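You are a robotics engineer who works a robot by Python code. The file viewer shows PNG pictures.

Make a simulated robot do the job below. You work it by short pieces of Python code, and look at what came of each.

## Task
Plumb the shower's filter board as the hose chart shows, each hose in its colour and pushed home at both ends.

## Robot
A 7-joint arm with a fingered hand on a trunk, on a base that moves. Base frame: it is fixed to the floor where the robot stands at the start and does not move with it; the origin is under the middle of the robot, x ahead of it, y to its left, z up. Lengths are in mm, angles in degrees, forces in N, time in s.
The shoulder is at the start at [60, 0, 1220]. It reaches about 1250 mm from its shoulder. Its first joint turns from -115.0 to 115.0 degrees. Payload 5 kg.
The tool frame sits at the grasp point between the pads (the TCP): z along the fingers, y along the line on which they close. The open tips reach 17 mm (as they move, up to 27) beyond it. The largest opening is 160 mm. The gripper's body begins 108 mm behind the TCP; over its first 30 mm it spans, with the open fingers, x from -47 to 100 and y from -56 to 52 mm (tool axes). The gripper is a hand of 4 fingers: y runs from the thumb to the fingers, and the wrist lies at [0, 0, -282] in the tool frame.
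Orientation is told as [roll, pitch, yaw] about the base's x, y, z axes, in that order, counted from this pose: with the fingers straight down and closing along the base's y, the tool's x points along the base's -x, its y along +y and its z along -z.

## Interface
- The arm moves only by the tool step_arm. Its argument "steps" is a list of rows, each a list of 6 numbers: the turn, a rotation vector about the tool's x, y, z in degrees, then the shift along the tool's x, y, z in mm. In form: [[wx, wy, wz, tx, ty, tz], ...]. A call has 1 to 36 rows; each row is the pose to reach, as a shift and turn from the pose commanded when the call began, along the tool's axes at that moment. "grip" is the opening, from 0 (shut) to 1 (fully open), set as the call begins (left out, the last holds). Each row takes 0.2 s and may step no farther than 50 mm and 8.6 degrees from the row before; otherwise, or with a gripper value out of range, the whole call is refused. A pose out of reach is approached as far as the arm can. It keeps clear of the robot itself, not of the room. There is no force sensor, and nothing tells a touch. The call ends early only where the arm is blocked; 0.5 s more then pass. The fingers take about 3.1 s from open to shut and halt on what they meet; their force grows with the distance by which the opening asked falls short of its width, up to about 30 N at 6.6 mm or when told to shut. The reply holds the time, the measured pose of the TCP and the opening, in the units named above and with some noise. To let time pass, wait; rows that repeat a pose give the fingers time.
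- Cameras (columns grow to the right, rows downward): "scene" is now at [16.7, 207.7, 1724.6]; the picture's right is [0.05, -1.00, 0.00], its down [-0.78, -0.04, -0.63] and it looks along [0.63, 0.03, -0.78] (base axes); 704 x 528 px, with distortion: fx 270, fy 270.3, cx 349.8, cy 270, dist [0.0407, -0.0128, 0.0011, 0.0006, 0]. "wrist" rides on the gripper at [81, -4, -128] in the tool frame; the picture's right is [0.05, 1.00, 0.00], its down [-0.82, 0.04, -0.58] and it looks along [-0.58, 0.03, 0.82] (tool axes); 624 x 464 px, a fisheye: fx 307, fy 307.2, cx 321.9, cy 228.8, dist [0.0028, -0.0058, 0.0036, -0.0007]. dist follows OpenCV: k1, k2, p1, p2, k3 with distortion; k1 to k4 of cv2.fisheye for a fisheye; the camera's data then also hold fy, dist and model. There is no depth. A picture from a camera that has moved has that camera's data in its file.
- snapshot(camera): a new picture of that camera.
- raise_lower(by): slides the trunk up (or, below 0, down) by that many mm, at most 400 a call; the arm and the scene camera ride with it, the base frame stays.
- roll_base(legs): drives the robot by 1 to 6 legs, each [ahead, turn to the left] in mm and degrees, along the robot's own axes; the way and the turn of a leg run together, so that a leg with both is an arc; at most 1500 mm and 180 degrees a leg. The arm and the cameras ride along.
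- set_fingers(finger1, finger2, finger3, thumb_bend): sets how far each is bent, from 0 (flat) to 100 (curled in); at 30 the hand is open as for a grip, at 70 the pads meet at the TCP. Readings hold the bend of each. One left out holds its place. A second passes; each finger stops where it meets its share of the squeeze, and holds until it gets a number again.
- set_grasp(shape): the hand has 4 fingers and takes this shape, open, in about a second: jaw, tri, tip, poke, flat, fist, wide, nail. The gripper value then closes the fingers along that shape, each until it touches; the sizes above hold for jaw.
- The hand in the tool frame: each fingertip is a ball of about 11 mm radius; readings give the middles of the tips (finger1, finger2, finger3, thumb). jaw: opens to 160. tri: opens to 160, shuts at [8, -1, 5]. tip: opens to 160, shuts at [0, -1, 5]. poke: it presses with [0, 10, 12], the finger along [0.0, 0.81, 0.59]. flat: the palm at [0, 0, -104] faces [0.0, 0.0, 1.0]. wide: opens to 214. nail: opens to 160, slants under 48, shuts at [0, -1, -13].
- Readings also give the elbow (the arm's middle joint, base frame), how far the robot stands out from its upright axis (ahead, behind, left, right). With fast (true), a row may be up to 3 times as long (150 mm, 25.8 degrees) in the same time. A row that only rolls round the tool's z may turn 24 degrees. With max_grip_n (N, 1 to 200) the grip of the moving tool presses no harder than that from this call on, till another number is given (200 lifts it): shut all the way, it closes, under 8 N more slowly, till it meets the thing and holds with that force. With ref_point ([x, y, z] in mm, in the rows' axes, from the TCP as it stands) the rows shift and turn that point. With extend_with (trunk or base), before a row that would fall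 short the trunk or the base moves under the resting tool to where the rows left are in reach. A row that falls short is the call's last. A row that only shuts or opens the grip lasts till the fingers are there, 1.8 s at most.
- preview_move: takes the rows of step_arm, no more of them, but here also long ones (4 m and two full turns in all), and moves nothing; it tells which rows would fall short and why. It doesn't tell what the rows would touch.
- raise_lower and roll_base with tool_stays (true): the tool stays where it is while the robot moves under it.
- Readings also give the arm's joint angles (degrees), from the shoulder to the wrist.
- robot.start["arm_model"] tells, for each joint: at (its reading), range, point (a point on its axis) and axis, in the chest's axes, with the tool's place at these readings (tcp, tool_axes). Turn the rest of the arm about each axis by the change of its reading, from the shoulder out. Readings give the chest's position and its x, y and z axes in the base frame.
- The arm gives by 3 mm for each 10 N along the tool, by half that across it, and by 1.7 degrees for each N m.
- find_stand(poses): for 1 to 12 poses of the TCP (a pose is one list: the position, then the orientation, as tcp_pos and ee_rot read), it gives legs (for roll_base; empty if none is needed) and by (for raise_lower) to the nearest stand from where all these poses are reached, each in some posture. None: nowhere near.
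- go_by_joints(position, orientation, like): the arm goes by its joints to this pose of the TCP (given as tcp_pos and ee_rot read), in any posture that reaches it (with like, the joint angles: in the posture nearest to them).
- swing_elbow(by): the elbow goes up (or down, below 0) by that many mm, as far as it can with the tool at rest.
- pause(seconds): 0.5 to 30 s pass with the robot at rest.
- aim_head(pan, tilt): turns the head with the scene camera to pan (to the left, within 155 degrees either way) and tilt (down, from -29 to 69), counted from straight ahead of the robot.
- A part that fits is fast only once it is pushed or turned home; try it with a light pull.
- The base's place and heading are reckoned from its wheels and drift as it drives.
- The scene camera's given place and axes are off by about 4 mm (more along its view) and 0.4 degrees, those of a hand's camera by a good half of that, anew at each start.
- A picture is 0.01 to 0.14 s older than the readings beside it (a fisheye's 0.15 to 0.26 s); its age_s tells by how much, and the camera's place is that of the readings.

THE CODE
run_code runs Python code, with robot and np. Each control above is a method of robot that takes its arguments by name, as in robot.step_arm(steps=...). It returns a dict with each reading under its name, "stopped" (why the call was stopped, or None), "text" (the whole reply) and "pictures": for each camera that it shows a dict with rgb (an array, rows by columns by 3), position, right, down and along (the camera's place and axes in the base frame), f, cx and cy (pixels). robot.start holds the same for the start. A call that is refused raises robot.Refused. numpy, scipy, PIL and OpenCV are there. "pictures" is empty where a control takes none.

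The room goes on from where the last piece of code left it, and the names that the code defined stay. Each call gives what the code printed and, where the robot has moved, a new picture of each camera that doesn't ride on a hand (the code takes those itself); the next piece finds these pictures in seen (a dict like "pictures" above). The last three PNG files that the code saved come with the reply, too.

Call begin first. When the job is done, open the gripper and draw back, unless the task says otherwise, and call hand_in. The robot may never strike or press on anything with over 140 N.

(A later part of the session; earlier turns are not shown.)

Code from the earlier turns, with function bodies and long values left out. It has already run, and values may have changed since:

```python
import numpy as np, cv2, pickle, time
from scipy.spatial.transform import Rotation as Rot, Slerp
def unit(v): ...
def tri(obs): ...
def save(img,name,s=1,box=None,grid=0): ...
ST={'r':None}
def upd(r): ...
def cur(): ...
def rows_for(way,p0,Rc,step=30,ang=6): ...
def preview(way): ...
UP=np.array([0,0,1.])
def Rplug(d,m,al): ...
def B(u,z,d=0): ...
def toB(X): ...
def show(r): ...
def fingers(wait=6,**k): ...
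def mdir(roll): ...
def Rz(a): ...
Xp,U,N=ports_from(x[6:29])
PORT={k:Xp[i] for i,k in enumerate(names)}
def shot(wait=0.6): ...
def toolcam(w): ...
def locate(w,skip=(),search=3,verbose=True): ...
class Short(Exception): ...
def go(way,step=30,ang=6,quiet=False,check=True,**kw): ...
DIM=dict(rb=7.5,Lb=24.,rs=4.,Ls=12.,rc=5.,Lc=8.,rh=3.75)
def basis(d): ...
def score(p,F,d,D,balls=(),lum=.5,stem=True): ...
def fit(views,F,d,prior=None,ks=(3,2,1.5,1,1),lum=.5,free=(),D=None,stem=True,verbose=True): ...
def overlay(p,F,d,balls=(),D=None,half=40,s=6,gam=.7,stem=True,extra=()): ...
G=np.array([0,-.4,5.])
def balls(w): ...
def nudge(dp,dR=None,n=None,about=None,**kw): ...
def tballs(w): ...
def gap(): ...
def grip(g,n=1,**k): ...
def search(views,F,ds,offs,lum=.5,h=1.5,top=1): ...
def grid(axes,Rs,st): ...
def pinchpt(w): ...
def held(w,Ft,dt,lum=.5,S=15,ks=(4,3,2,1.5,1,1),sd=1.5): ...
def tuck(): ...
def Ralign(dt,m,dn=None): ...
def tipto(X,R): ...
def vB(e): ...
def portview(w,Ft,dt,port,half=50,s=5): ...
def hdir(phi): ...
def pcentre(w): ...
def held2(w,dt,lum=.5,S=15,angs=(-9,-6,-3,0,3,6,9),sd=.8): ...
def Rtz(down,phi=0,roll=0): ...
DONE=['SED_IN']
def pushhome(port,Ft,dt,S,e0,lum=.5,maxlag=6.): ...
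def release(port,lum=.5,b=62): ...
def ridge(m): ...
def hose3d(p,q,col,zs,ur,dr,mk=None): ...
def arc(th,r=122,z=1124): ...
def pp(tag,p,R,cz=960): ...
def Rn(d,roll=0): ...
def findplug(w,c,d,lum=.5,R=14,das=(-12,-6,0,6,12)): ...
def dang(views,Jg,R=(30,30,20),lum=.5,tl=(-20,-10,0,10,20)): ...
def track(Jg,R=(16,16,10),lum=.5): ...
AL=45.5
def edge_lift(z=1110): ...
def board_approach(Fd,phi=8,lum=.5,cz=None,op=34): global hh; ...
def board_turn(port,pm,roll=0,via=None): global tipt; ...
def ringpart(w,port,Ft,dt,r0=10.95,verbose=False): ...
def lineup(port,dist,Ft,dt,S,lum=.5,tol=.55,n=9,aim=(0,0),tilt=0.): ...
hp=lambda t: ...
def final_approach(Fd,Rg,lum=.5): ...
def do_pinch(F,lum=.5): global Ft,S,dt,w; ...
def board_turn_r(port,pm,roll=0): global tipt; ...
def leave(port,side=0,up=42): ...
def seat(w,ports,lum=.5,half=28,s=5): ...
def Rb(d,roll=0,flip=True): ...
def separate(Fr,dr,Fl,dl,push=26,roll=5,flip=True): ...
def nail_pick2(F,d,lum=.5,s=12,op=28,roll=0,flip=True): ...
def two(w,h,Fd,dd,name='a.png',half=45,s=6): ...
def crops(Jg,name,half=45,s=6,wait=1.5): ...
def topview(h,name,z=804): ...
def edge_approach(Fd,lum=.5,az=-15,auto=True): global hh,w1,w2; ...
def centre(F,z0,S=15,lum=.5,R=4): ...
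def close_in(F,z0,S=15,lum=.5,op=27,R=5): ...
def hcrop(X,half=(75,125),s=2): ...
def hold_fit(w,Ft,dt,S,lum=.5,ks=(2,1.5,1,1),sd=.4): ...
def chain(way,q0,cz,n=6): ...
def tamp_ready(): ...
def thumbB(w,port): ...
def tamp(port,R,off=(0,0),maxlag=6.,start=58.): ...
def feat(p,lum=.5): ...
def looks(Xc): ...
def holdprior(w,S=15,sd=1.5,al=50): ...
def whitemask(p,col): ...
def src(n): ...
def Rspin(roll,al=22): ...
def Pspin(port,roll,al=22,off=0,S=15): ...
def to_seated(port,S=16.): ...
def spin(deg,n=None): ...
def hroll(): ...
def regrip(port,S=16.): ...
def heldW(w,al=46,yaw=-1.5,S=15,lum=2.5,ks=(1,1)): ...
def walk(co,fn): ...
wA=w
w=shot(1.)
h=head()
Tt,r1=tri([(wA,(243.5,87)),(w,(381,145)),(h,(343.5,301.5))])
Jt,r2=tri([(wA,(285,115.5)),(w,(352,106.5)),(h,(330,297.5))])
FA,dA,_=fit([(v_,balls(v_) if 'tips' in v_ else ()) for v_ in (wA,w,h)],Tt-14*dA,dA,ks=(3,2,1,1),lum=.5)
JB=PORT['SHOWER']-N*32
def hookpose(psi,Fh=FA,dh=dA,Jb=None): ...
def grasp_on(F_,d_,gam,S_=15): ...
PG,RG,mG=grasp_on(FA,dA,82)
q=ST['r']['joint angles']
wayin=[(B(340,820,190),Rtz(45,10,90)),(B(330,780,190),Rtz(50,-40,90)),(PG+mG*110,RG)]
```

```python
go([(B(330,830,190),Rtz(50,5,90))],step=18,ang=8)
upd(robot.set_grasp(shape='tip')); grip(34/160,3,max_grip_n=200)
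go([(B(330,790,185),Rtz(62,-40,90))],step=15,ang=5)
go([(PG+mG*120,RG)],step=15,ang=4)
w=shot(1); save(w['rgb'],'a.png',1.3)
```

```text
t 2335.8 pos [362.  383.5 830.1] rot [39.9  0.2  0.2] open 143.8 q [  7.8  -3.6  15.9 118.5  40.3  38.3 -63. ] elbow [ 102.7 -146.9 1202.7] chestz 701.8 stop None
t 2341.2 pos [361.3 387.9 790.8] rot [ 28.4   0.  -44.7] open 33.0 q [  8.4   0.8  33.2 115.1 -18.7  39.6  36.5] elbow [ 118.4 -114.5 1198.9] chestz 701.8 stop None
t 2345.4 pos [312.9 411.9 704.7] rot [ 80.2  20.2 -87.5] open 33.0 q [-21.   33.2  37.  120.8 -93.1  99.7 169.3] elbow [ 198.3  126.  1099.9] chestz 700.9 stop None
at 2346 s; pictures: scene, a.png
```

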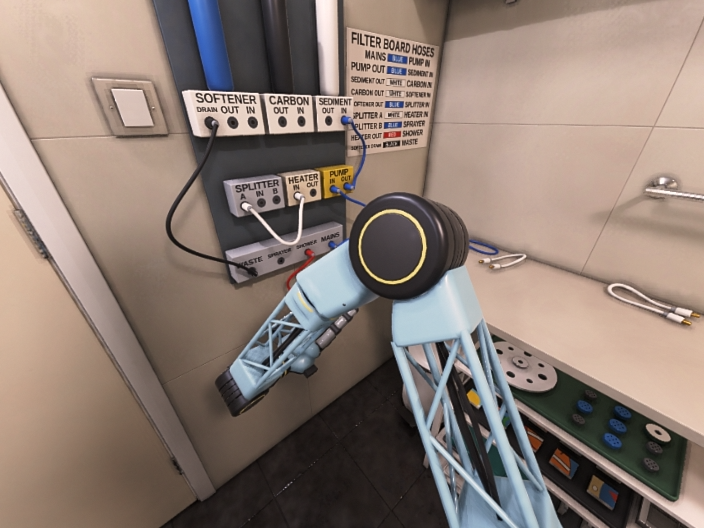

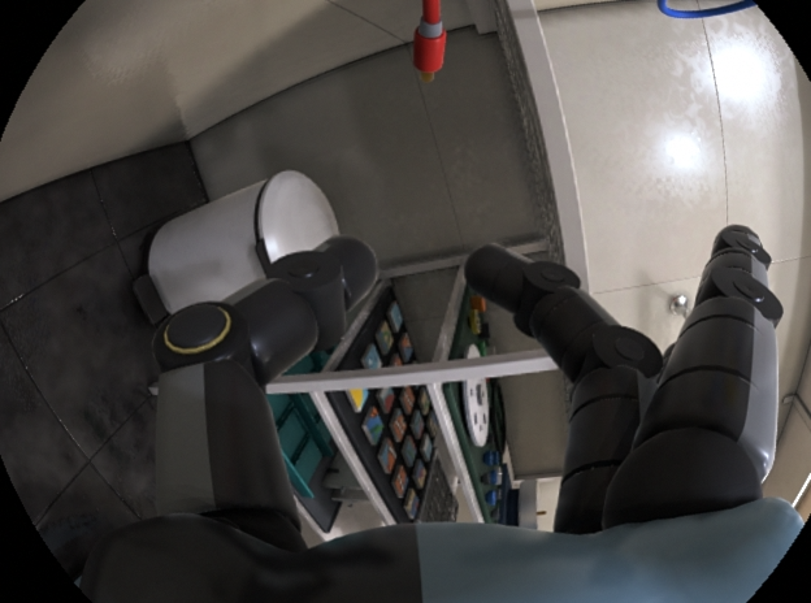

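```python
def fitG(vs,F_,d_,lum=.5,sa=None,sd=None,R_=6):
    e1,e2=basis(d_); V=[(v_,balls(v_)) for v_ in vs]
    b=search(V,F_,[d_],grid([e1,e2],[R_,R_],[1,1]),lum=lum)
    pr=None if sa is None else (lambda F2,d2:np.r_[(d2-d_)*sd,(F2-F_)@d_/sa])
    return fit(V,b[1],d_,prior=pr,ks=(2,1.5,1,1),lum=lum)[:2]
wv=[w]
for s_ in (75,42):
    go([(PG+mG*s_,RG)],step=12); wv.append(shot(1))
F,d=fitG(wv,FA,dA); print(toB(F),toB(FA),np.degrees(np.arccos(d@dA)))
save(np.hstack([overlay(v_,F,d,balls(v_),half=35,s=6) for v_ in wv]),'b.png'); save(wv[-1]['rgb'],'a.png',1.3)
```

```text
t 2347.6 pos [344.9 445.9 710.9] rot [ 79.6  20.2 -88.4] open 33.0 q [-19.1  34.9  35.9 115.5 -95.9  98.  165.1] elbow [ 211.6  131.9 1089.9] chestz 700.8 stop None
t 2349.5 pos [365.8 473.9 716.6] rot [ 80.5  20.2 -87.6] open 33.0 q [-19.   36.2  34.2 111.8 -98.5  96.6 162.4] elbow [ 219.8  142.3 1083.3] chestz 700.8 stop None
fit F [412.79 492.57 714.89] d [0.703, -0.618, -0.352] n 392 med px 0.33 {}
[372.24 714.89  76.42] [369.74 713.91  75.99] 1.2251083418895028
at 2351 s; pictures: scene, b.png, a.png
```

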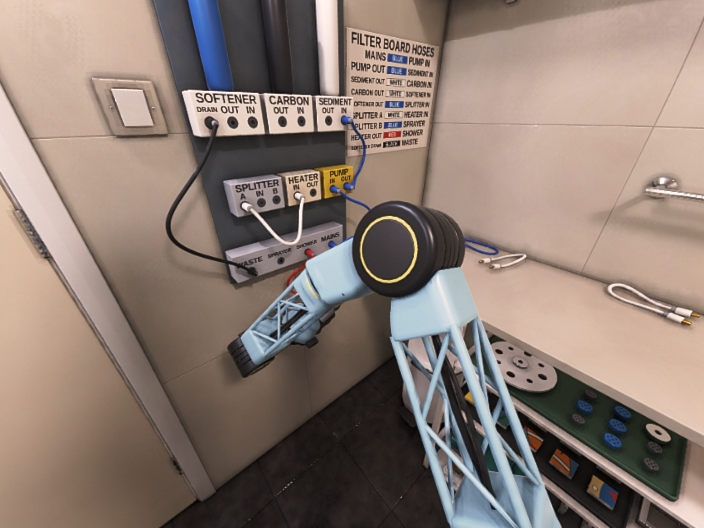

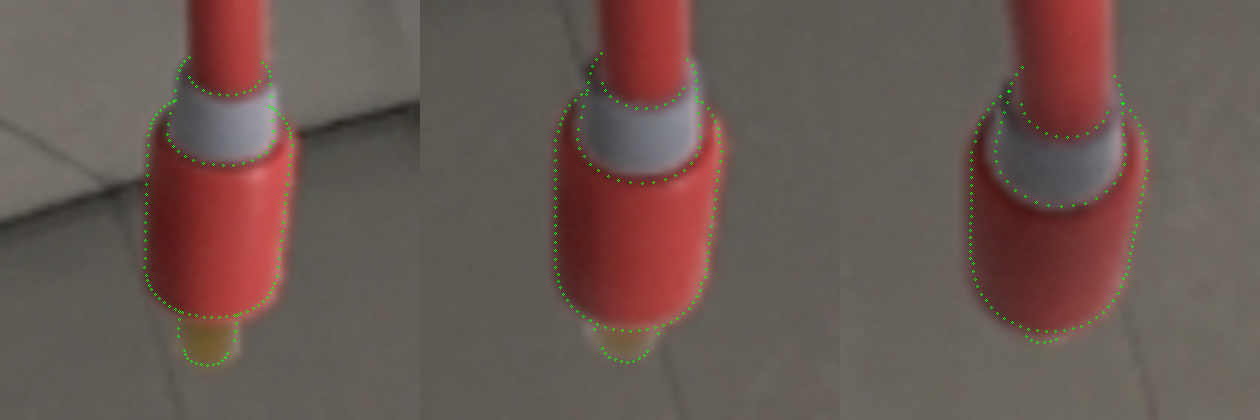

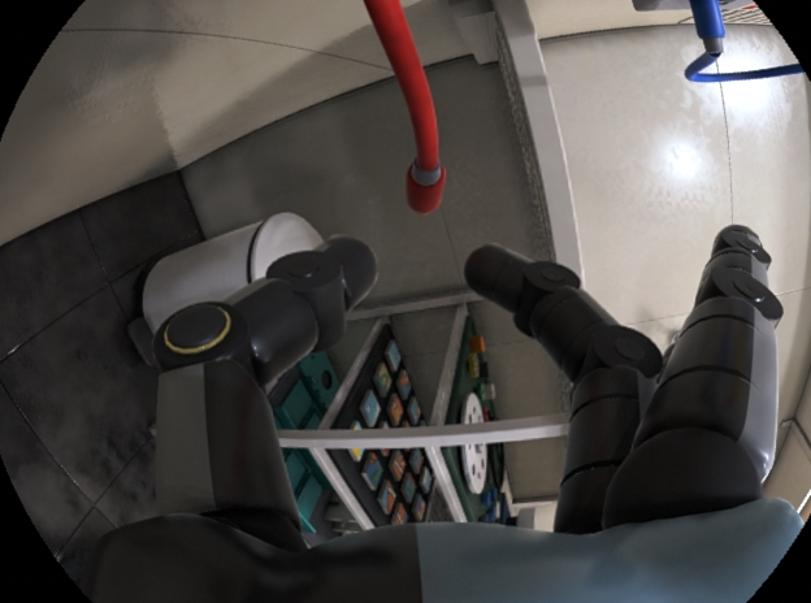

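```python
def close_inG(F_,d_,m,lum=.5,S_=15,op=27):
    Fref=F_.copy(); y_=np.cross(d_,m)
    def err(w_,F2): return F2-S_*d_-pinchpt(w_)
    w_=shot(); nudge(err(w_,F_)+m*18,n=4); grip(op/160,2)
    w_=shot(1); F2,d2=fitG([w_],F_,d_,lum,sa=.7,sd=60,R_=5); nudge(err(w_,F2)+m*.7,n=4); acc=0
    for it in range(5):
        w_=shot(1); F2=F2+d_*((Fref-F2)@d_); F2,d2=fitG([w_],F2,d_,lum,sa=.7,sd=60,R_=4); e_=err(w_,F2); print('  err m,y,d',np.array([e_@m,e_@y_,e_@d_]))
        if abs(e_@m)<.6 and abs(e_@y_)<1.2 and abs(e_@d_)<1.5: break
        if it==4 or np.linalg.norm(F2-Fref)>6: print('  plug moved',F2-Fref); break
        nudge(e_*(.6 if np.linalg.norm(e_)<2.5 else 1))
    return w_,F2,d2
dG=unit(d+dA); mG=unit(mG-dG*(mG@dG))
w,F2,d2=close_inG(F,dG,mG); S=float((F2-pinchpt(w))@dG); print(S)
save(w['rgb'],'a.png',1.3); save(overlay(w,F2,d2,balls(w),half=45,s=6),'b.png')
```

```text
fit F [411.54 492.37 715.51] d [0.706, -0.616, -0.349] n 120 med px 0.125 {}
fit F [411.11 492.18 715.33] d [0.704, -0.616, -0.355] n 120 med px 0.152 {}
  err m,y,d [-0.27  0.49 -0.33]
14.666135631872583
at 2357 s; pictures: scene, a.png, b.png
```

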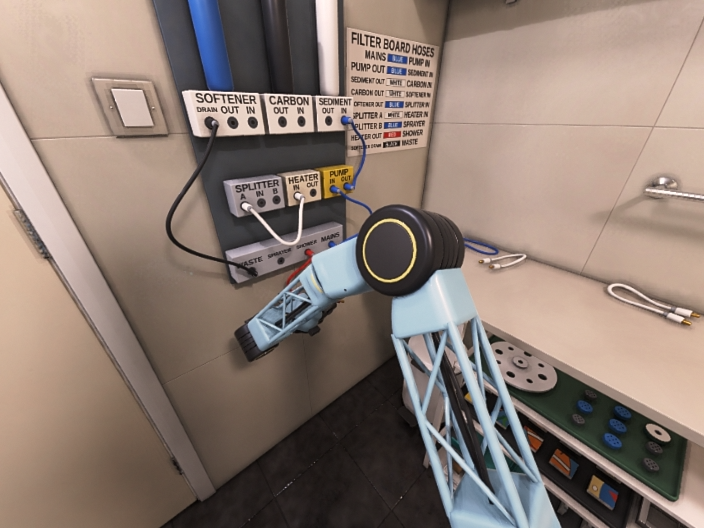

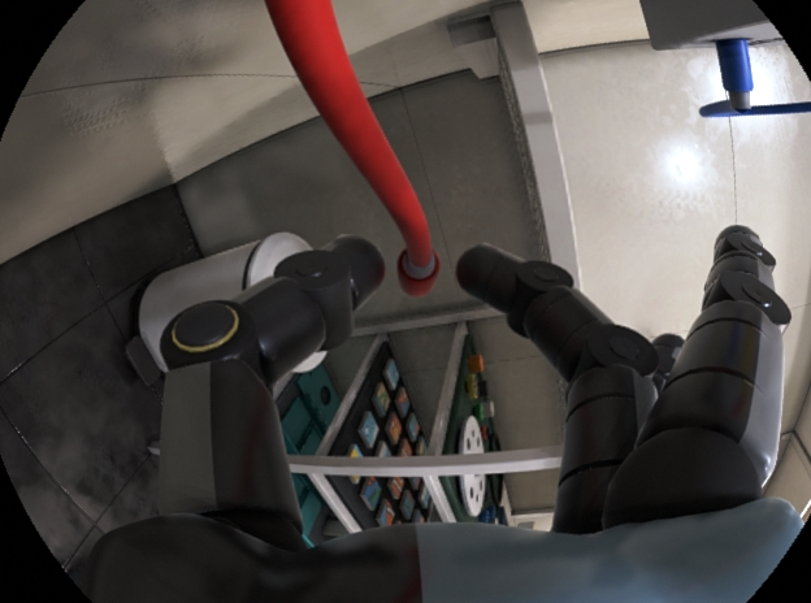

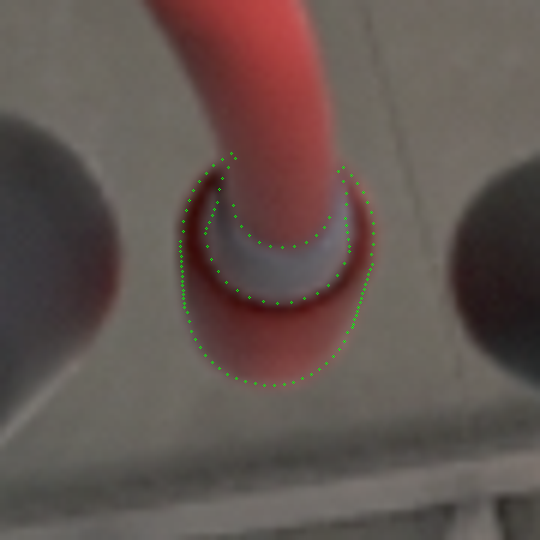

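```python
def pinch2(lum=.5,al=46):
    grip(0,max_grip_n=6); upd(robot.pause(seconds=.8)); grip(0,2,max_grip_n=30); upd(robot.pause(seconds=.8)); show(ST['r'])
    if gap()<27: raise Short('nothing held')
    w_=shot(); F_,d_=heldW(w_,al,S=S,lum=lum,ks=(1.5,1,1)); return w_,F_,d_
w,Ft,dt=pinch2()
save(w['rgb'],'a.png',1.3); save(overlay(toolcam(w),Ft,dt,tballs(w),half=40,s=6),'b.png')
```

```text
tip 11.2 [27.0, 68.0, 26.0, 67.0] [[30.3, 94.2, 3.5], [0.0, 15.8, 5.5], [-30.2, 94.7, 3.5], [-0.1, -15.4, 3.1]]
fit F [-10.18   0.45  14.99] d [-0.707, -0.045, 0.706] n 75 med px 0.169 {}
   alpha 45.0 yaw -2.6 s -14.7 off [ 0.25 -0.39  0.22] gap 31.3 tip [-20.08  -0.19  24.88]
at 2361 s; pictures: scene, a.png, b.png
```

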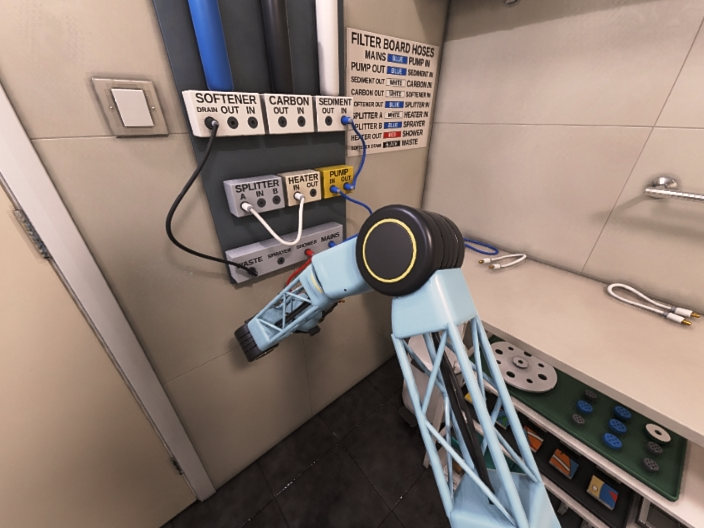

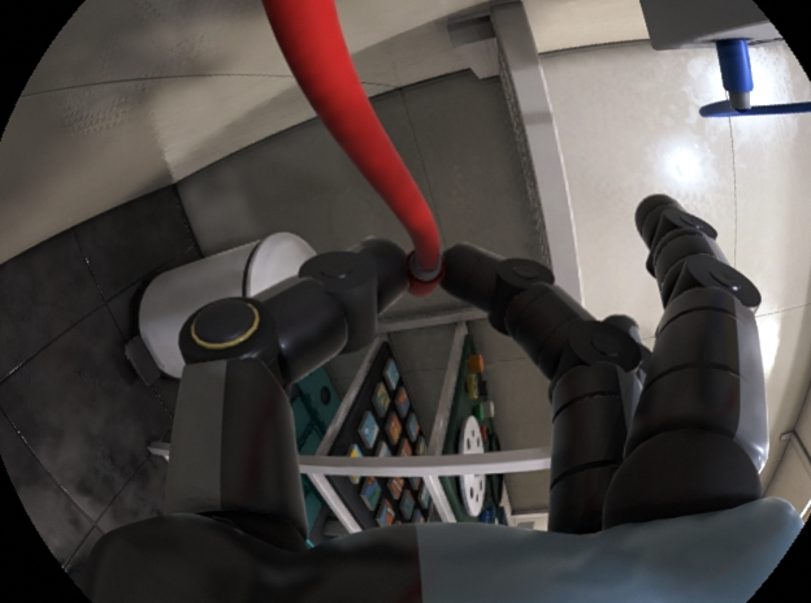

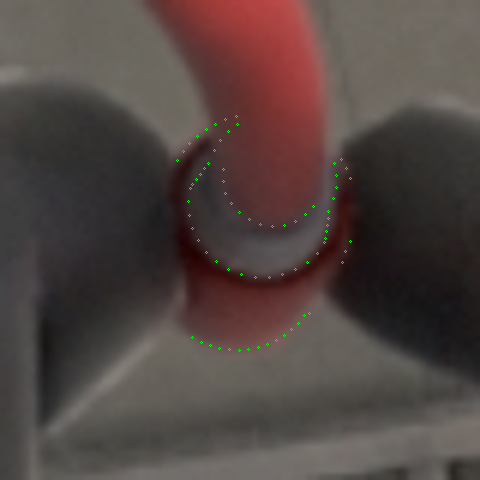

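```python
Ri=Ralign(dt,mdir(0)); tipt=Ft+14*dt; pe=tipto(PORT['HEAT_OUT']-N*45,Ri)
way=[(B(345,735,115),RG),(B(355,775,140),Rtz(42,-45,85)),(B(385,850,145),Rtz(55,-15,45)),(B(390,940,130),Rtz(47,0,5)),(B(365,1010,105),Ri),(pe,Ri)]
def audit(way,Jb,n=4):
    pa,Ra=cur()
    for pb,Rb_ in way:
        rows=rows_for([(pb,Rb_)],pa,Ra,30,20)
        for p_,R_ in rows:
            r_=R_.T@(Jb-p_)-G; mt=unit(-np.array([0,0,1.])+dt*dt[2])
            print('B in plug frame d,n,m',np.array([r_@dt,r_[1],r_@mt]).round(0),'f1',toB(p_+R_@[30,126,-16]).round(0),'cam',toB(p_+R_@[81,-4,-128]).round(0),'th',toB(p_+R_@[0,-57,-50]).round(0))
        pa,Ra=pb,Rb_; print()
audit(way,JB); print(preview(way)[:80])
```

```text
B in plug frame d,n,m [-124.  113.  -46.] f1 [357. 858. 107.] cam [215. 773.  38.] th [289. 684.  83.]
B in plug frame d,n,m [-130.  101.  -64.] f1 [352. 864. 130.] cam [211. 780.  60.] th [285. 690. 105.]

B in plug frame d,n,m [-123.  104.  -58.] f1 [366. 874. 113.] cam [208. 794.  86.] th [284. 705. 131.]
B in plug frame d,n,m [-117.  108.  -53.] f1 [375. 879.  95.] cam [210. 811. 111.] th [287. 723. 155.]
B in plug frame d,n,m [-110.  112.  -49.] f1 [378. 880.  77.] cam [216. 830. 135.] th [294. 744. 177.]
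B in plug frame d,n,m [-103.  118.  -45.] f1 [376. 877.  61.] cam [226. 852. 156.] th [305. 766. 197.]

B in plug frame d,n,m [-77. 126. -43.] f1 [354. 887.  50.] cam [235. 865. 182.] th [330. 789. 209.]
B in plug frame d,n,m [-50. 131. -39.] f1 [331. 894.  48.] cam [251. 880. 208.] th [356. 813. 217.]
B in plug frame d,n,m [-23. 135. -34.] f1 [309. 898.  56.] cam [273. 898. 231.] th [383. 840. 219.]
B in plug frame d,n,m [  5. 136. -27.] f1 [290. 902.  72.] cam [301. 920. 249.] th [408. 868. 215.]

B in plug frame d,n,m [ 33. 123. -31.] f1 [274. 914.  90.] cam [317. 932. 262.] th [421. 892. 206.]
B in plug frame d,n,m [ 55. 108. -39.] f1 [263. 923. 110.] cam [338. 945. 272.] th [432. 918. 195.]
B in plug frame d,n,m [ 74.  94. -49.] f1 [259. 931. 132.] cam [361. 960. 276.] th [440. 945. 182.]
B in plug frame d,n,m [ 88.  81. -62.] f1 [262. 939. 155.] cam [387. 978. 277.] th [447. 973. 168.]

B in plug frame d,n,m [ 83.  71. -83.] f1 [255. 957. 151.] cam [ 383. 1000.  269.] th [439. 998. 158.]
B in plug frame d,n,m [  77.   63. -105.] f1 [248. 976. 147.] cam [ 378. 1022.  261.] th [ 430. 1023.  148.]
B in plug frame d,n,m [  69.   56. -127.] f1 [241. 995. 143.] cam [ 374. 1044.  252.] th [ 422. 1048.  138.]

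B in plug frame d,n,m [  55.   49. -148.] f1 [ 232. 1016.  129.] cam [ 365. 1065.  238.] th [ 413. 1070.  124.]
B in plug frame d,n,m [  41.   42. -170.] f1 [ 224. 1038.  115.] cam [ 357. 1087.  224.] th [ 405. 1091.  109.]

every row is in reach
fingertips at the last pose, as now bent (base frame): [[2
at 2361 s; pictures: scene
```

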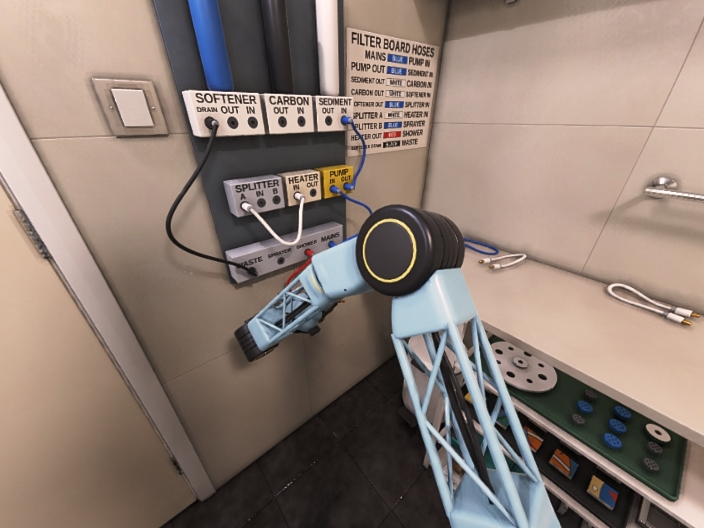

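```python
way=[(B(345,740,120),RG),(B(355,795,160),Rtz(42,-45,85)),(B(390,880,160),Rtz(55,-15,45)),(B(390,955,135),Rtz(47,0,5)),(B(365,1010,105),Ri),(pe,Ri)]
go(way[:1],step=10,quiet=True); fingers(finger1=0); tuck(); assert gap()>27
ims=[]; hs=[]
for k in (1,2):
    go(way[k:k+1],step=10,ang=4); w=shot(); ims.append(w['rgb']); hs.append(hcrop(B(330,860,80),(70,70),3.5)); Ft,dt=held(w,Ft,dt,.5,S,ks=(2,1.5,1,1),sd=.8)
save(np.hstack(ims),'a.png',1.1); save(np.hstack(hs),'b.png')
```

```text
fingers 131.7 [0.0, 68.0, 100.0, 67.0] [[30.0, 126.3, -16.8], [0.0, 15.8, 5.5], [-30.3, -25.1, -51.7], [-0.1, -15.4, 3.1]]
t 2374.2 pos [388.9 410.6 795. ] rot [ 47.9  -3.7 -46.1] open 131.4 q [  8.2   0.3  36.5 123.  -61.9  27.3  77.3] elbow [ 114.5 -117.7 1200.1] chestz 701.0 stop None
fit F [-10.5    0.67  14.59] d [-0.737, -0.041, 0.675] n 72 med px 0.151 {}
   alpha 47.5 yaw -2.4 s -14.6 off [ 0.31 -0.23  0.33] gap 31.3 tip [-20.82   0.09  24.03]
t 2378.7 pos [424.9 406.8 880.4] rot [ 26.5 -23.5  19.7] open 130.9 q [  4.6   0.   16.3 106.5  12.4  40.2 -65.4] elbow [ 124.5 -126.4 1200.6] chestz 701.0 stop None
fit F [-10.77  -0.07  14.34] d [-0.746, -0.091, 0.66] n 74 med px 0.222 {}
   alpha 48.5 yaw -5.2 s -14.9 off [ 0.49 -0.36  0.51] gap 31.1 tip [-21.21  -1.34  23.57]
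at 2379 s; pictures: scene, a.png, b.png
```

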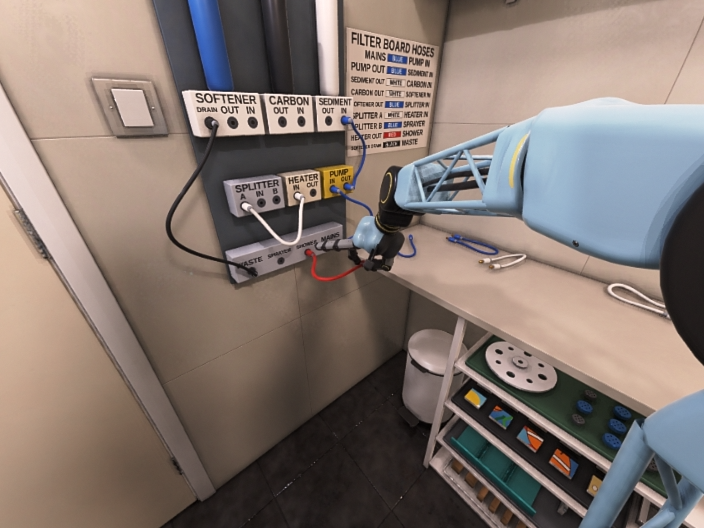

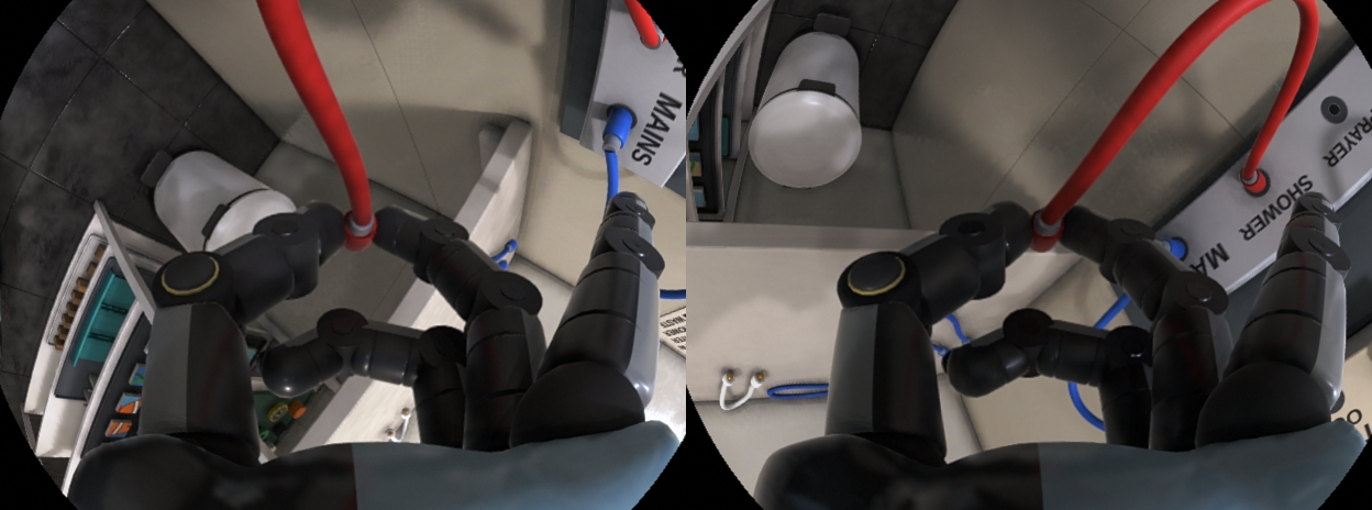

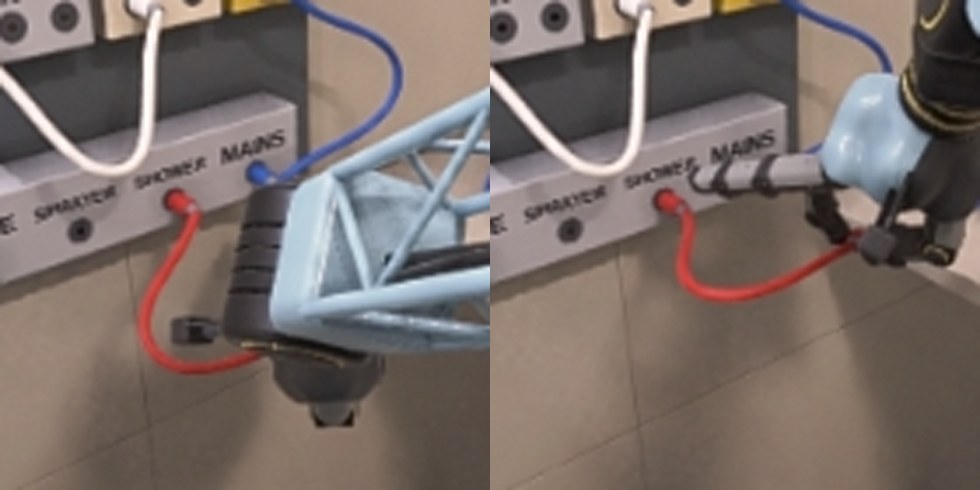

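```python
ims=[]; hs=[]
for k in (3,4,5):
    go(way[k:k+1],step=10,ang=4,quiet=True); w=shot(); ims.append(w['rgb']); hs.append(hcrop(B(330,960,80),(60,70),3.5))
SWIVEL[0]=True
Ft,dt=held(w,Ft,dt,.5,S,ks=(2,1.5,1,1),sd=.8)
save(np.hstack(ims),'a.png',.9); save(np.hstack(hs),'b.png'); save(overlay(toolcam(w),Ft,dt,tballs(w),half=40,s=6),'c.png')
```

```text
fit F [-13.55   0.84  11.11] d [-0.814, -0.023, 0.581] n 48 med px 0.144 {}
   alpha 54.5 yaw -1.3 s -15.1 off [-1.15 -0.45 -1.63] gap 31.1 tip [-24.95   0.52  19.24]
at 2388 s; pictures: scene, a.png, b.png, c.png
```

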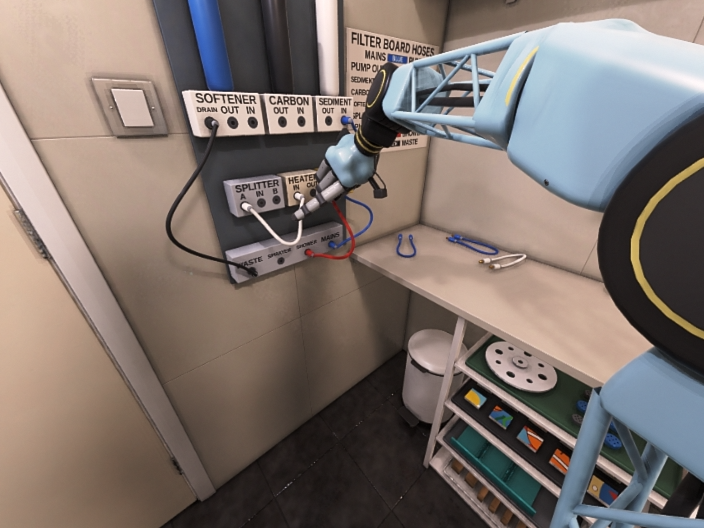

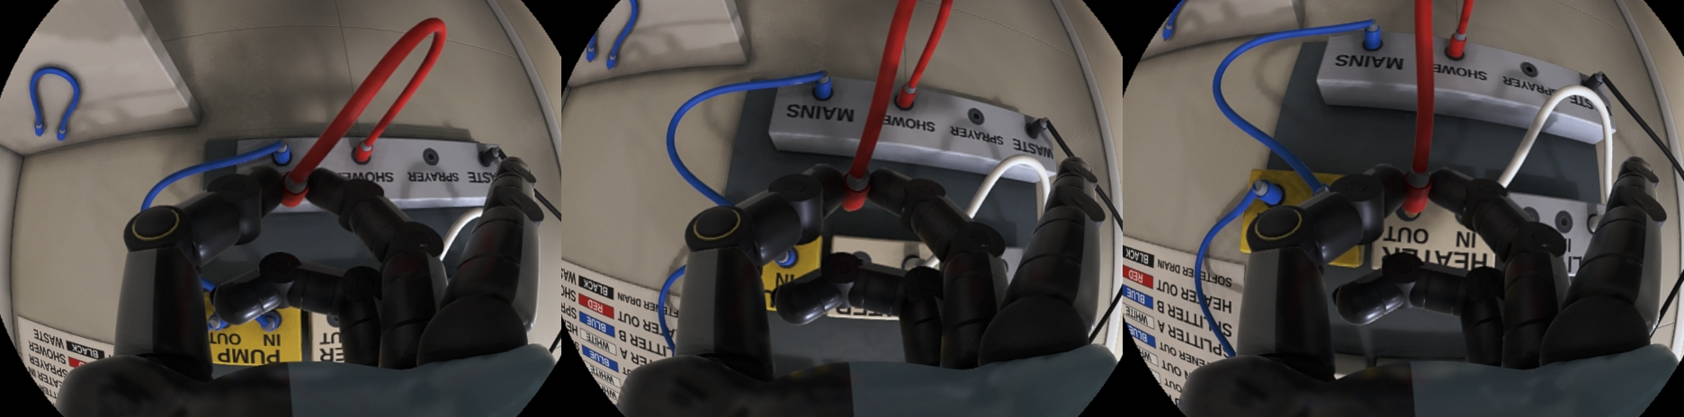

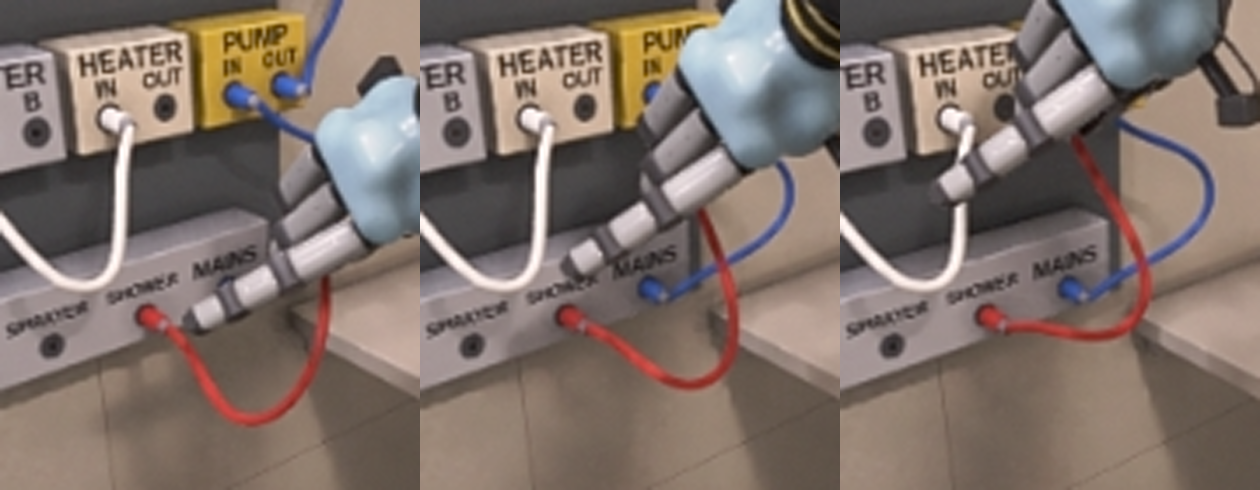

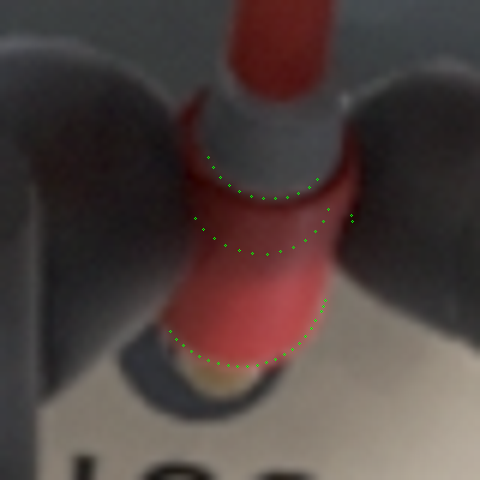

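```python
w=shot(2); ims=[]
for al in (58,64,70):
    F_,d_=heldW(w,al,S=S,lum=.5,ks=(2,1.5,1,1)); ims.append(overlay(toolcam(w),F_,d_,tballs(w),half=40,s=6))
save(np.hstack(ims),'b.png'); save(w['rgb'],'a.png',1.3)
```

```text
fit F [-14.06   1.07   9.44] d [-0.853, -0.022, 0.521] n 60 med px 0.252 {}
   alpha 58.6 yaw -1.2 s -14.7 off [-1.35 -0.25 -2.22] gap 31.1 tip [-26.01   0.77  16.73]
fit F [-13.65   0.6    7.43] d [-0.958, -0.067, 0.28] n 66 med px 0.163 {}
   alpha 73.7 yaw -3.9 s -14.0 off [-0.13 -0.1  -0.48] gap 31.1 tip [-27.06  -0.34  11.35]
fit F [-13.65   0.59   7.42] d [-0.958, -0.067, 0.28] n 66 med px 0.167 {}
   alpha 73.7 yaw -3.9 s -14.0 off [-0.13 -0.1  -0.48] gap 31.1 tip [-27.05  -0.35  11.34]
at 2393 s; pictures: scene, b.png, a.png
```

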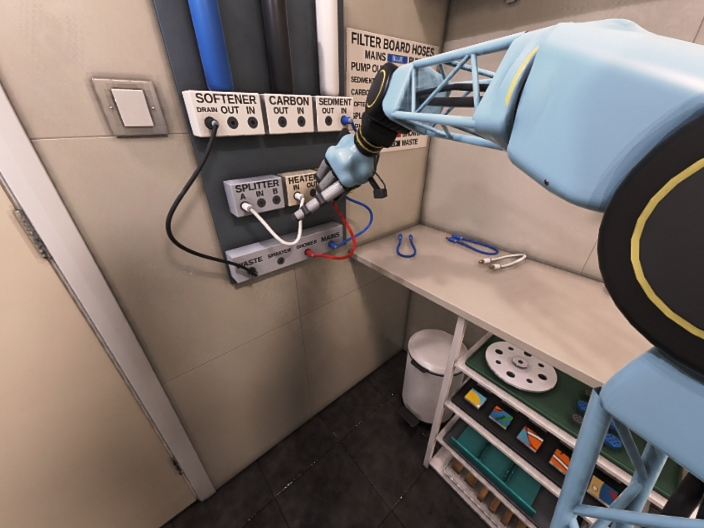

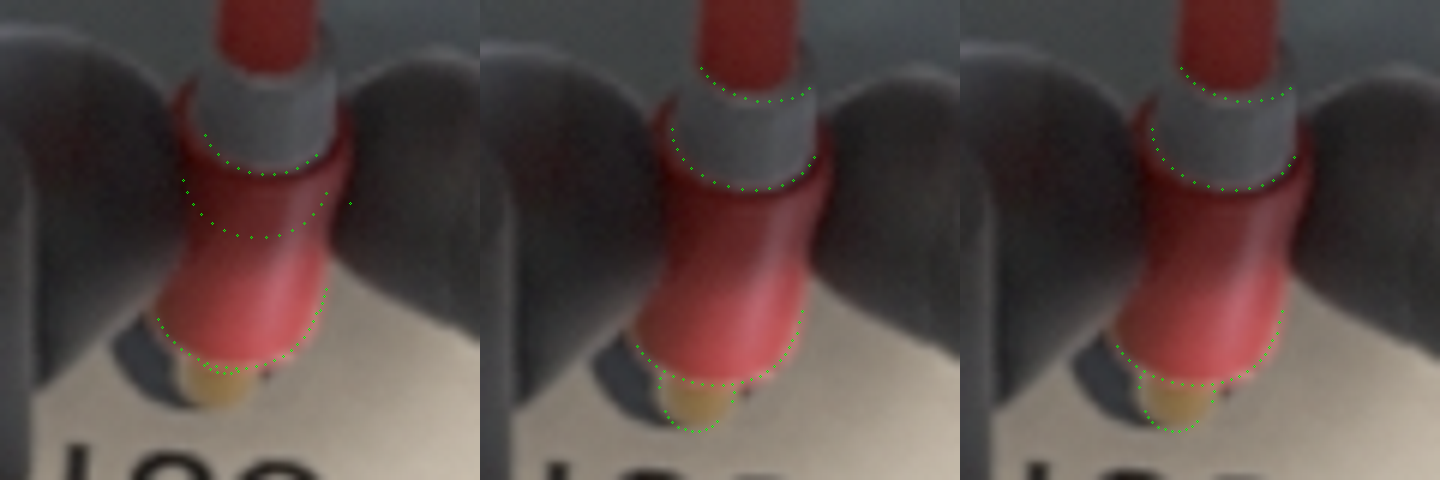

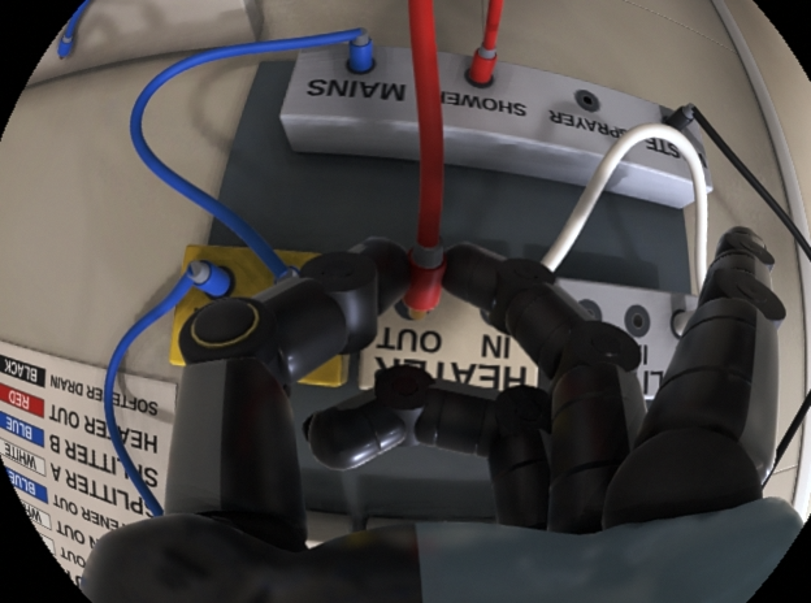

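```python
Ft,dt=F_,d_
def alpha(d_): return np.degrees(np.arctan2(-d_[0],d_[2]))
def refit(lum=.5,span=(0,4,8,-4),wait=.5,loc=None):
    global Ft,dt
    w_=shot(wait); tc=toolcam(w_); out=[]; a0=alpha(dt); yw=np.degrees(np.arcsin(dt[1]))
    for da in span:
        a=np.radians(a0+da); d0_=unit([-np.sin(a),dt[1],np.cos(a)])
        F_,d_,_=fit([(tc,tballs(w_))],pcentre(w_)+S*d0_,d0_,ks=(2,1.5,1,1),lum=lum,prior=holdprior(w_,S,.8),verbose=False)
        out.append((score(tc,F_,d_,DIM,tballs(w_),lum),F_,d_))
    _,Ft,dt=max(out,key=lambda o:o[0]); dw=w_['R']@dt
    print('t %.1f alpha %.1f yaw %.1f nose up %.1f s %.1f gap %.1f'%(ST['r']['clock'],alpha(dt),np.degrees(np.arcsin(dt[1])),np.degrees(np.arcsin(dw[2])),(Ft-pcentre(w_))@dt,gap()),[round(float(o[0]),1) for o in out])
    return w_
ims=[]
for i in range(4):
    w=refit(wait=2); ims.append(overlay(toolcam(w),Ft,dt,tballs(w),half=40,s=5))
save(np.hstack(ims),'b.png'); print(DIM)
```

```text
t 2394.8 alpha 73.8 yaw -3.9 nose up 28.5 s 14.0 gap 31.1 [6.2, 6.2, 6.2, 6.2]
t 2396.8 alpha 73.8 yaw -3.9 nose up 28.5 s 14.0 gap 31.1 [6.2, 6.2, 6.2, 6.2]
t 2398.8 alpha 73.7 yaw -3.8 nose up 28.4 s 14.0 gap 31.1 [6.3, 6.3, 6.3, 6.3]
t 2400.8 alpha 73.8 yaw -3.8 nose up 28.5 s 14.1 gap 31.1 [6.1, 6.1, 6.1, 6.1]
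{'rb': 7.85, 'Lb': 23.2, 'rs': 3.5, 'Ls': 14.0, 'rc': 5.8, 'rc2': 4.8, 'Lc': 8.7, 'rh': 3.75, 'ch': 0.8, 'bev': 0.25}
at 2401 s; pictures: scene, b.png
```

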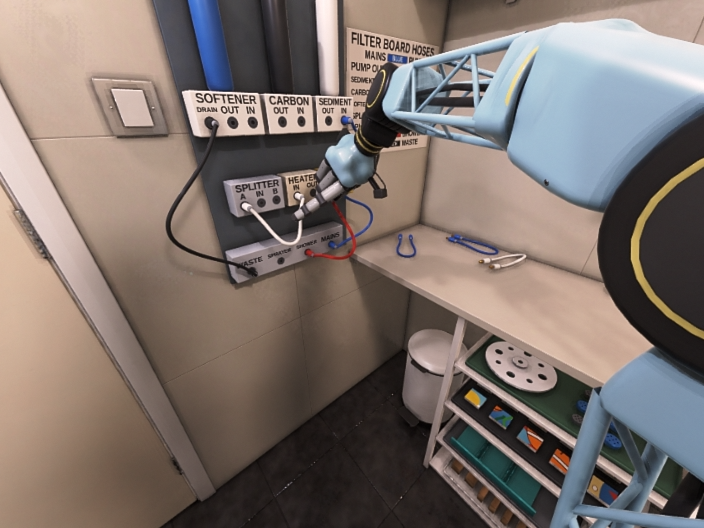

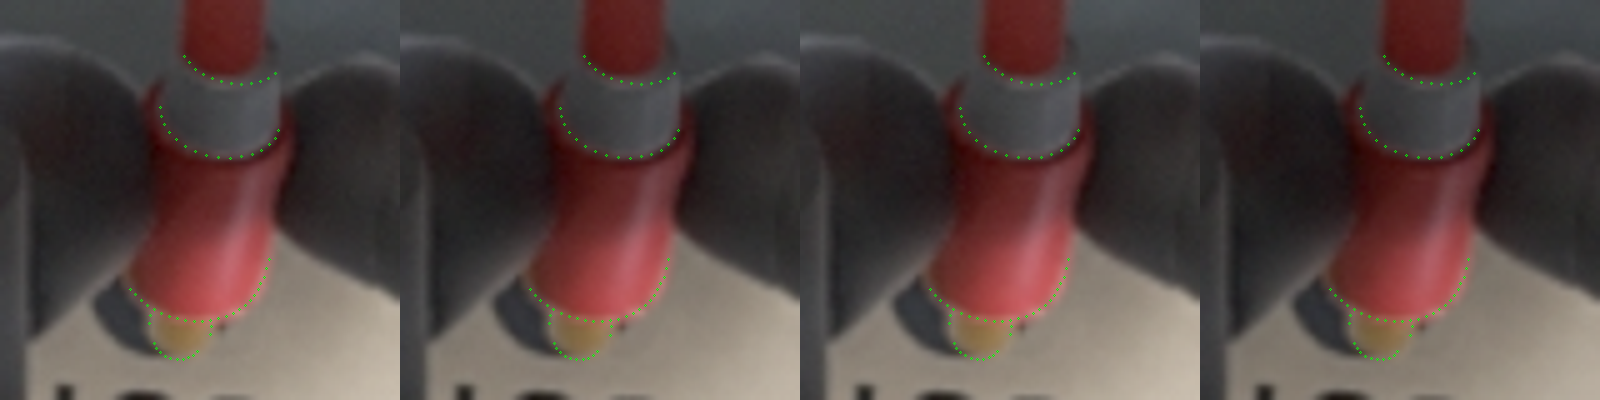

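```python
def tipstate(port,wait=.6):
    w_=refit(wait=wait,span=(0,3,-3,-7)); w_=locate(w_,skip=[port]+DONE,verbose=False); w_=ringpart(w_,port,Ft,dt)
    c_=w_['tcp']+w_['R']@(Ft+10.5*dt); dw=w_['R']@dt; e_=toB(c_)-toB(PORT[port])
    print('   ball centre',e_,'yaw %.1f up %.1f'%(np.degrees(np.arcsin(dw@U)),np.degrees(np.arcsin(dw[2]))),'ports',w_.get('nports'))
    return w_,e_,dw
w,e,dw=tipstate('HEAT_OUT')
nudge(vB([-e[0],-e[1],16-e[2]]),n=4)
w,e,dw=tipstate('HEAT_OUT')
dR=Rot.from_rotvec(-U*np.radians(9)).as_matrix(); print((dR@dw)[2])
nudge(vB([-e[0],-e[1],10-e[2]]),dR,about=Ft+10.5*dt)
w,e,dw=tipstate('HEAT_OUT')
save(portview(w,Ft,dt,'HEAT_OUT',half=45,s=6),'b.png'); save(w['rgb'],'a.png',1.3)
```

```text
t 2401.4 alpha 73.8 yaw -3.8 nose up 28.5 s 14.1 gap 31.1 [6.1, 6.1, 6.1, 6.1]
   ball centre [ 0.7  13.4  53.45] yaw 0.2 up 28.5 ports 2
t 2403.3 alpha 74.9 yaw -3.3 nose up 29.5 s 13.9 gap 31.1 [6.5, 6.5, 6.5, 6.5]
   ball centre [-1.17  0.22 16.12] yaw -0.4 up 29.5 ports 1.5
0.3504768899605873
t 2404.9 alpha 75.2 yaw -3.3 nose up 20.9 s 14.0 gap 31.1 [6.4, 6.4, 6.4, 6.4]
   ball centre [-0.12  0.47  9.75] yaw -0.5 up 20.9 ports 1.5
at 2405 s; pictures: scene, b.png, a.png
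```

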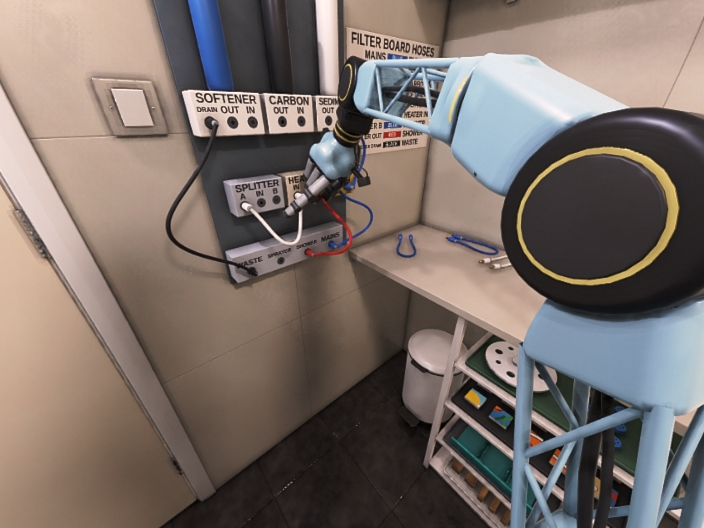

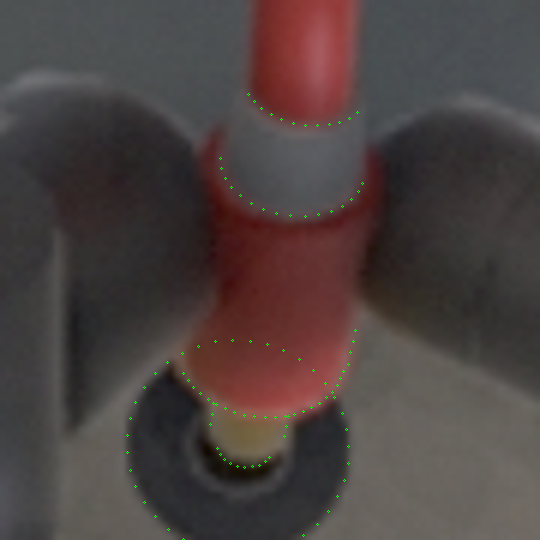

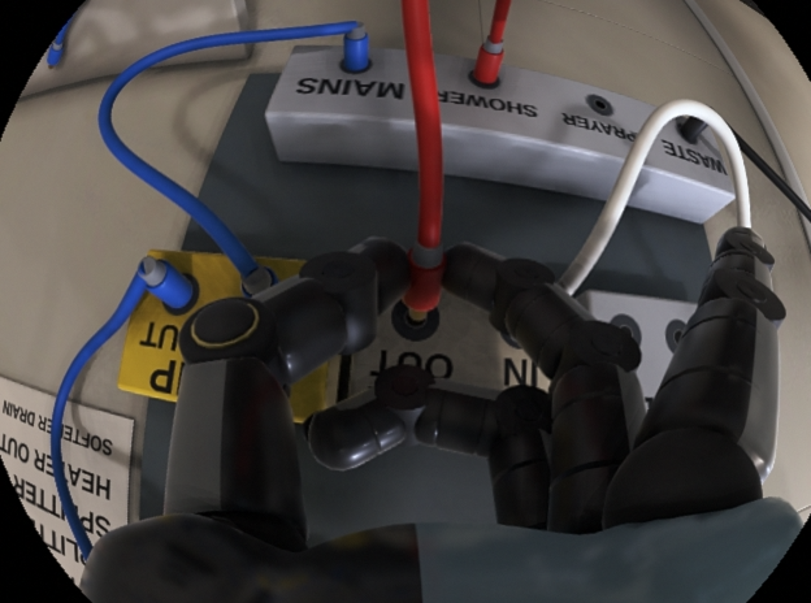

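```python
ims=[]
nudge(vB([-e[0],-e[1]-.3,3.5-e[2]]),n=2); w,e,dw=tipstate('HEAT_OUT'); ims.append(portview(w,Ft,dt,'HEAT_OUT',half=45,s=4))
nudge(vB([-e[0]*.6,-e[1]*.6,-1.5-e[2]]),n=2); w,e,dw=tipstate('HEAT_OUT'); ims.append(portview(w,Ft,dt,'HEAT_OUT',half=45,s=4))
if np.hypot(e[0],e[1])<2 and e[2]<.5:
    for k in range(2):
        nudge(vB([0,3.0,-.3]),n=2); w,e,dw=tipstate('HEAT_OUT'); ims.append(portview(w,Ft,dt,'HEAT_OUT',half=45,s=4))
        if np.hypot(e[0],e[1])>2.5: break
save(np.hstack(ims),'b.png')
```

```text
t 2406.3 alpha 76.3 yaw -2.7 nose up 22.0 s 14.5 gap 31.1 [6.3, 6.3, 6.3, 6.3]
   ball centre [-0.24  0.54  3.99] yaw -1.2 up 22.0 ports 1.5
t 2407.8 alpha 78.8 yaw -2.2 nose up 24.3 s 14.4 gap 31.2 [5.9, 5.9, 5.9, 5.9]
   ball centre [-0.26  0.5   2.87] yaw -1.6 up 24.3 ports 1.5
at 2408 s; pictures: scene, b.png
```

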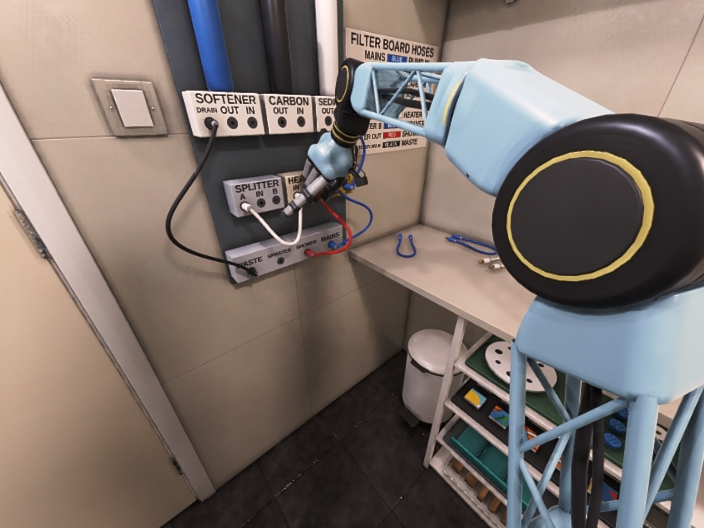

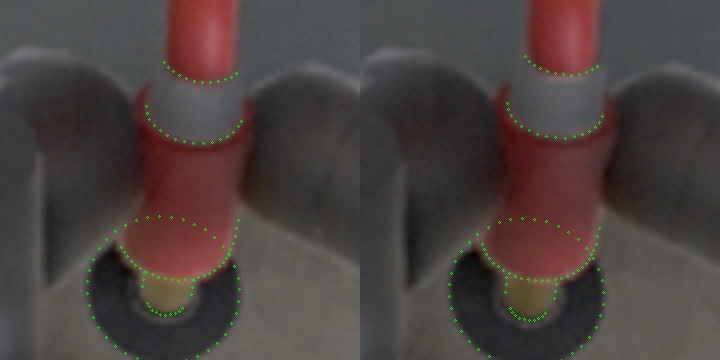

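```python
ims=[]
nudge(-N*8,n=2); w,e,dw=tipstate('HEAT_OUT'); 
for k in range(3):
    zt=-3.5*dw[2]-.3
    if abs(e[0])<.5 and abs(e[1]-zt)<.5: break
    nudge(vB([-e[0]*.7,(zt-e[1])*.8,(5.5-e[2])*.5])); w,e,dw=tipstate('HEAT_OUT')
ims.append(portview(w,Ft,dt,'HEAT_OUT',half=45,s=4))
for k in range(2):
    nudge(N*3); w,e,dw=tipstate('HEAT_OUT'); ims.append(portview(w,Ft,dt,'HEAT_OUT',half=45,s=4))
save(np.hstack(ims),'b.png')
```

```text
t 2409.4 alpha 75.8 yaw -3.3 nose up 21.5 s 14.2 gap 31.4 [6.4, 6.4, 6.4, 6.4]
   ball centre [ 0.51 -1.28  6.63] yaw -0.6 up 21.5 ports 1.5
t 2410.7 alpha 75.6 yaw -3.0 nose up 21.4 s 14.1 gap 31.2 [6.3, 6.3, 6.3, 6.3]
   ball centre [-0.54 -0.6   5.73] yaw -0.8 up 21.3 ports 1.5
t 2411.9 alpha 76.8 yaw -2.5 nose up 22.6 s 14.5 gap 31.2 [6.3, 6.3, 6.3, 6.3]
   ball centre [ 0.4  -0.65  5.71] yaw -1.3 up 22.6 ports 1.5
t 2412.9 alpha 77.6 yaw -2.5 nose up 23.4 s 14.4 gap 31.2 [6.2, 6.2, 6.2, 6.2]
   ball centre [ 0.34 -1.11  6.19] yaw -1.4 up 23.4 ports 1.5
t 2414.2 alpha 80.1 yaw -2.0 nose up 26.0 s 14.3 gap 30.8 [6.2, 6.2, 6.2, 6.2]
   ball centre [0.25 0.78 4.02] yaw -1.9 up 26.0 ports 1.5
t 2415.4 alpha 80.6 yaw -1.8 nose up 26.4 s 14.8 gap 32.7 [6.0, 6.0, 6.0, 6.0]
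   ball centre [0.02 0.32 2.53] yaw -2.1 up 26.3 ports 1.5
at 2415 s; pictures: scene, b.png
```

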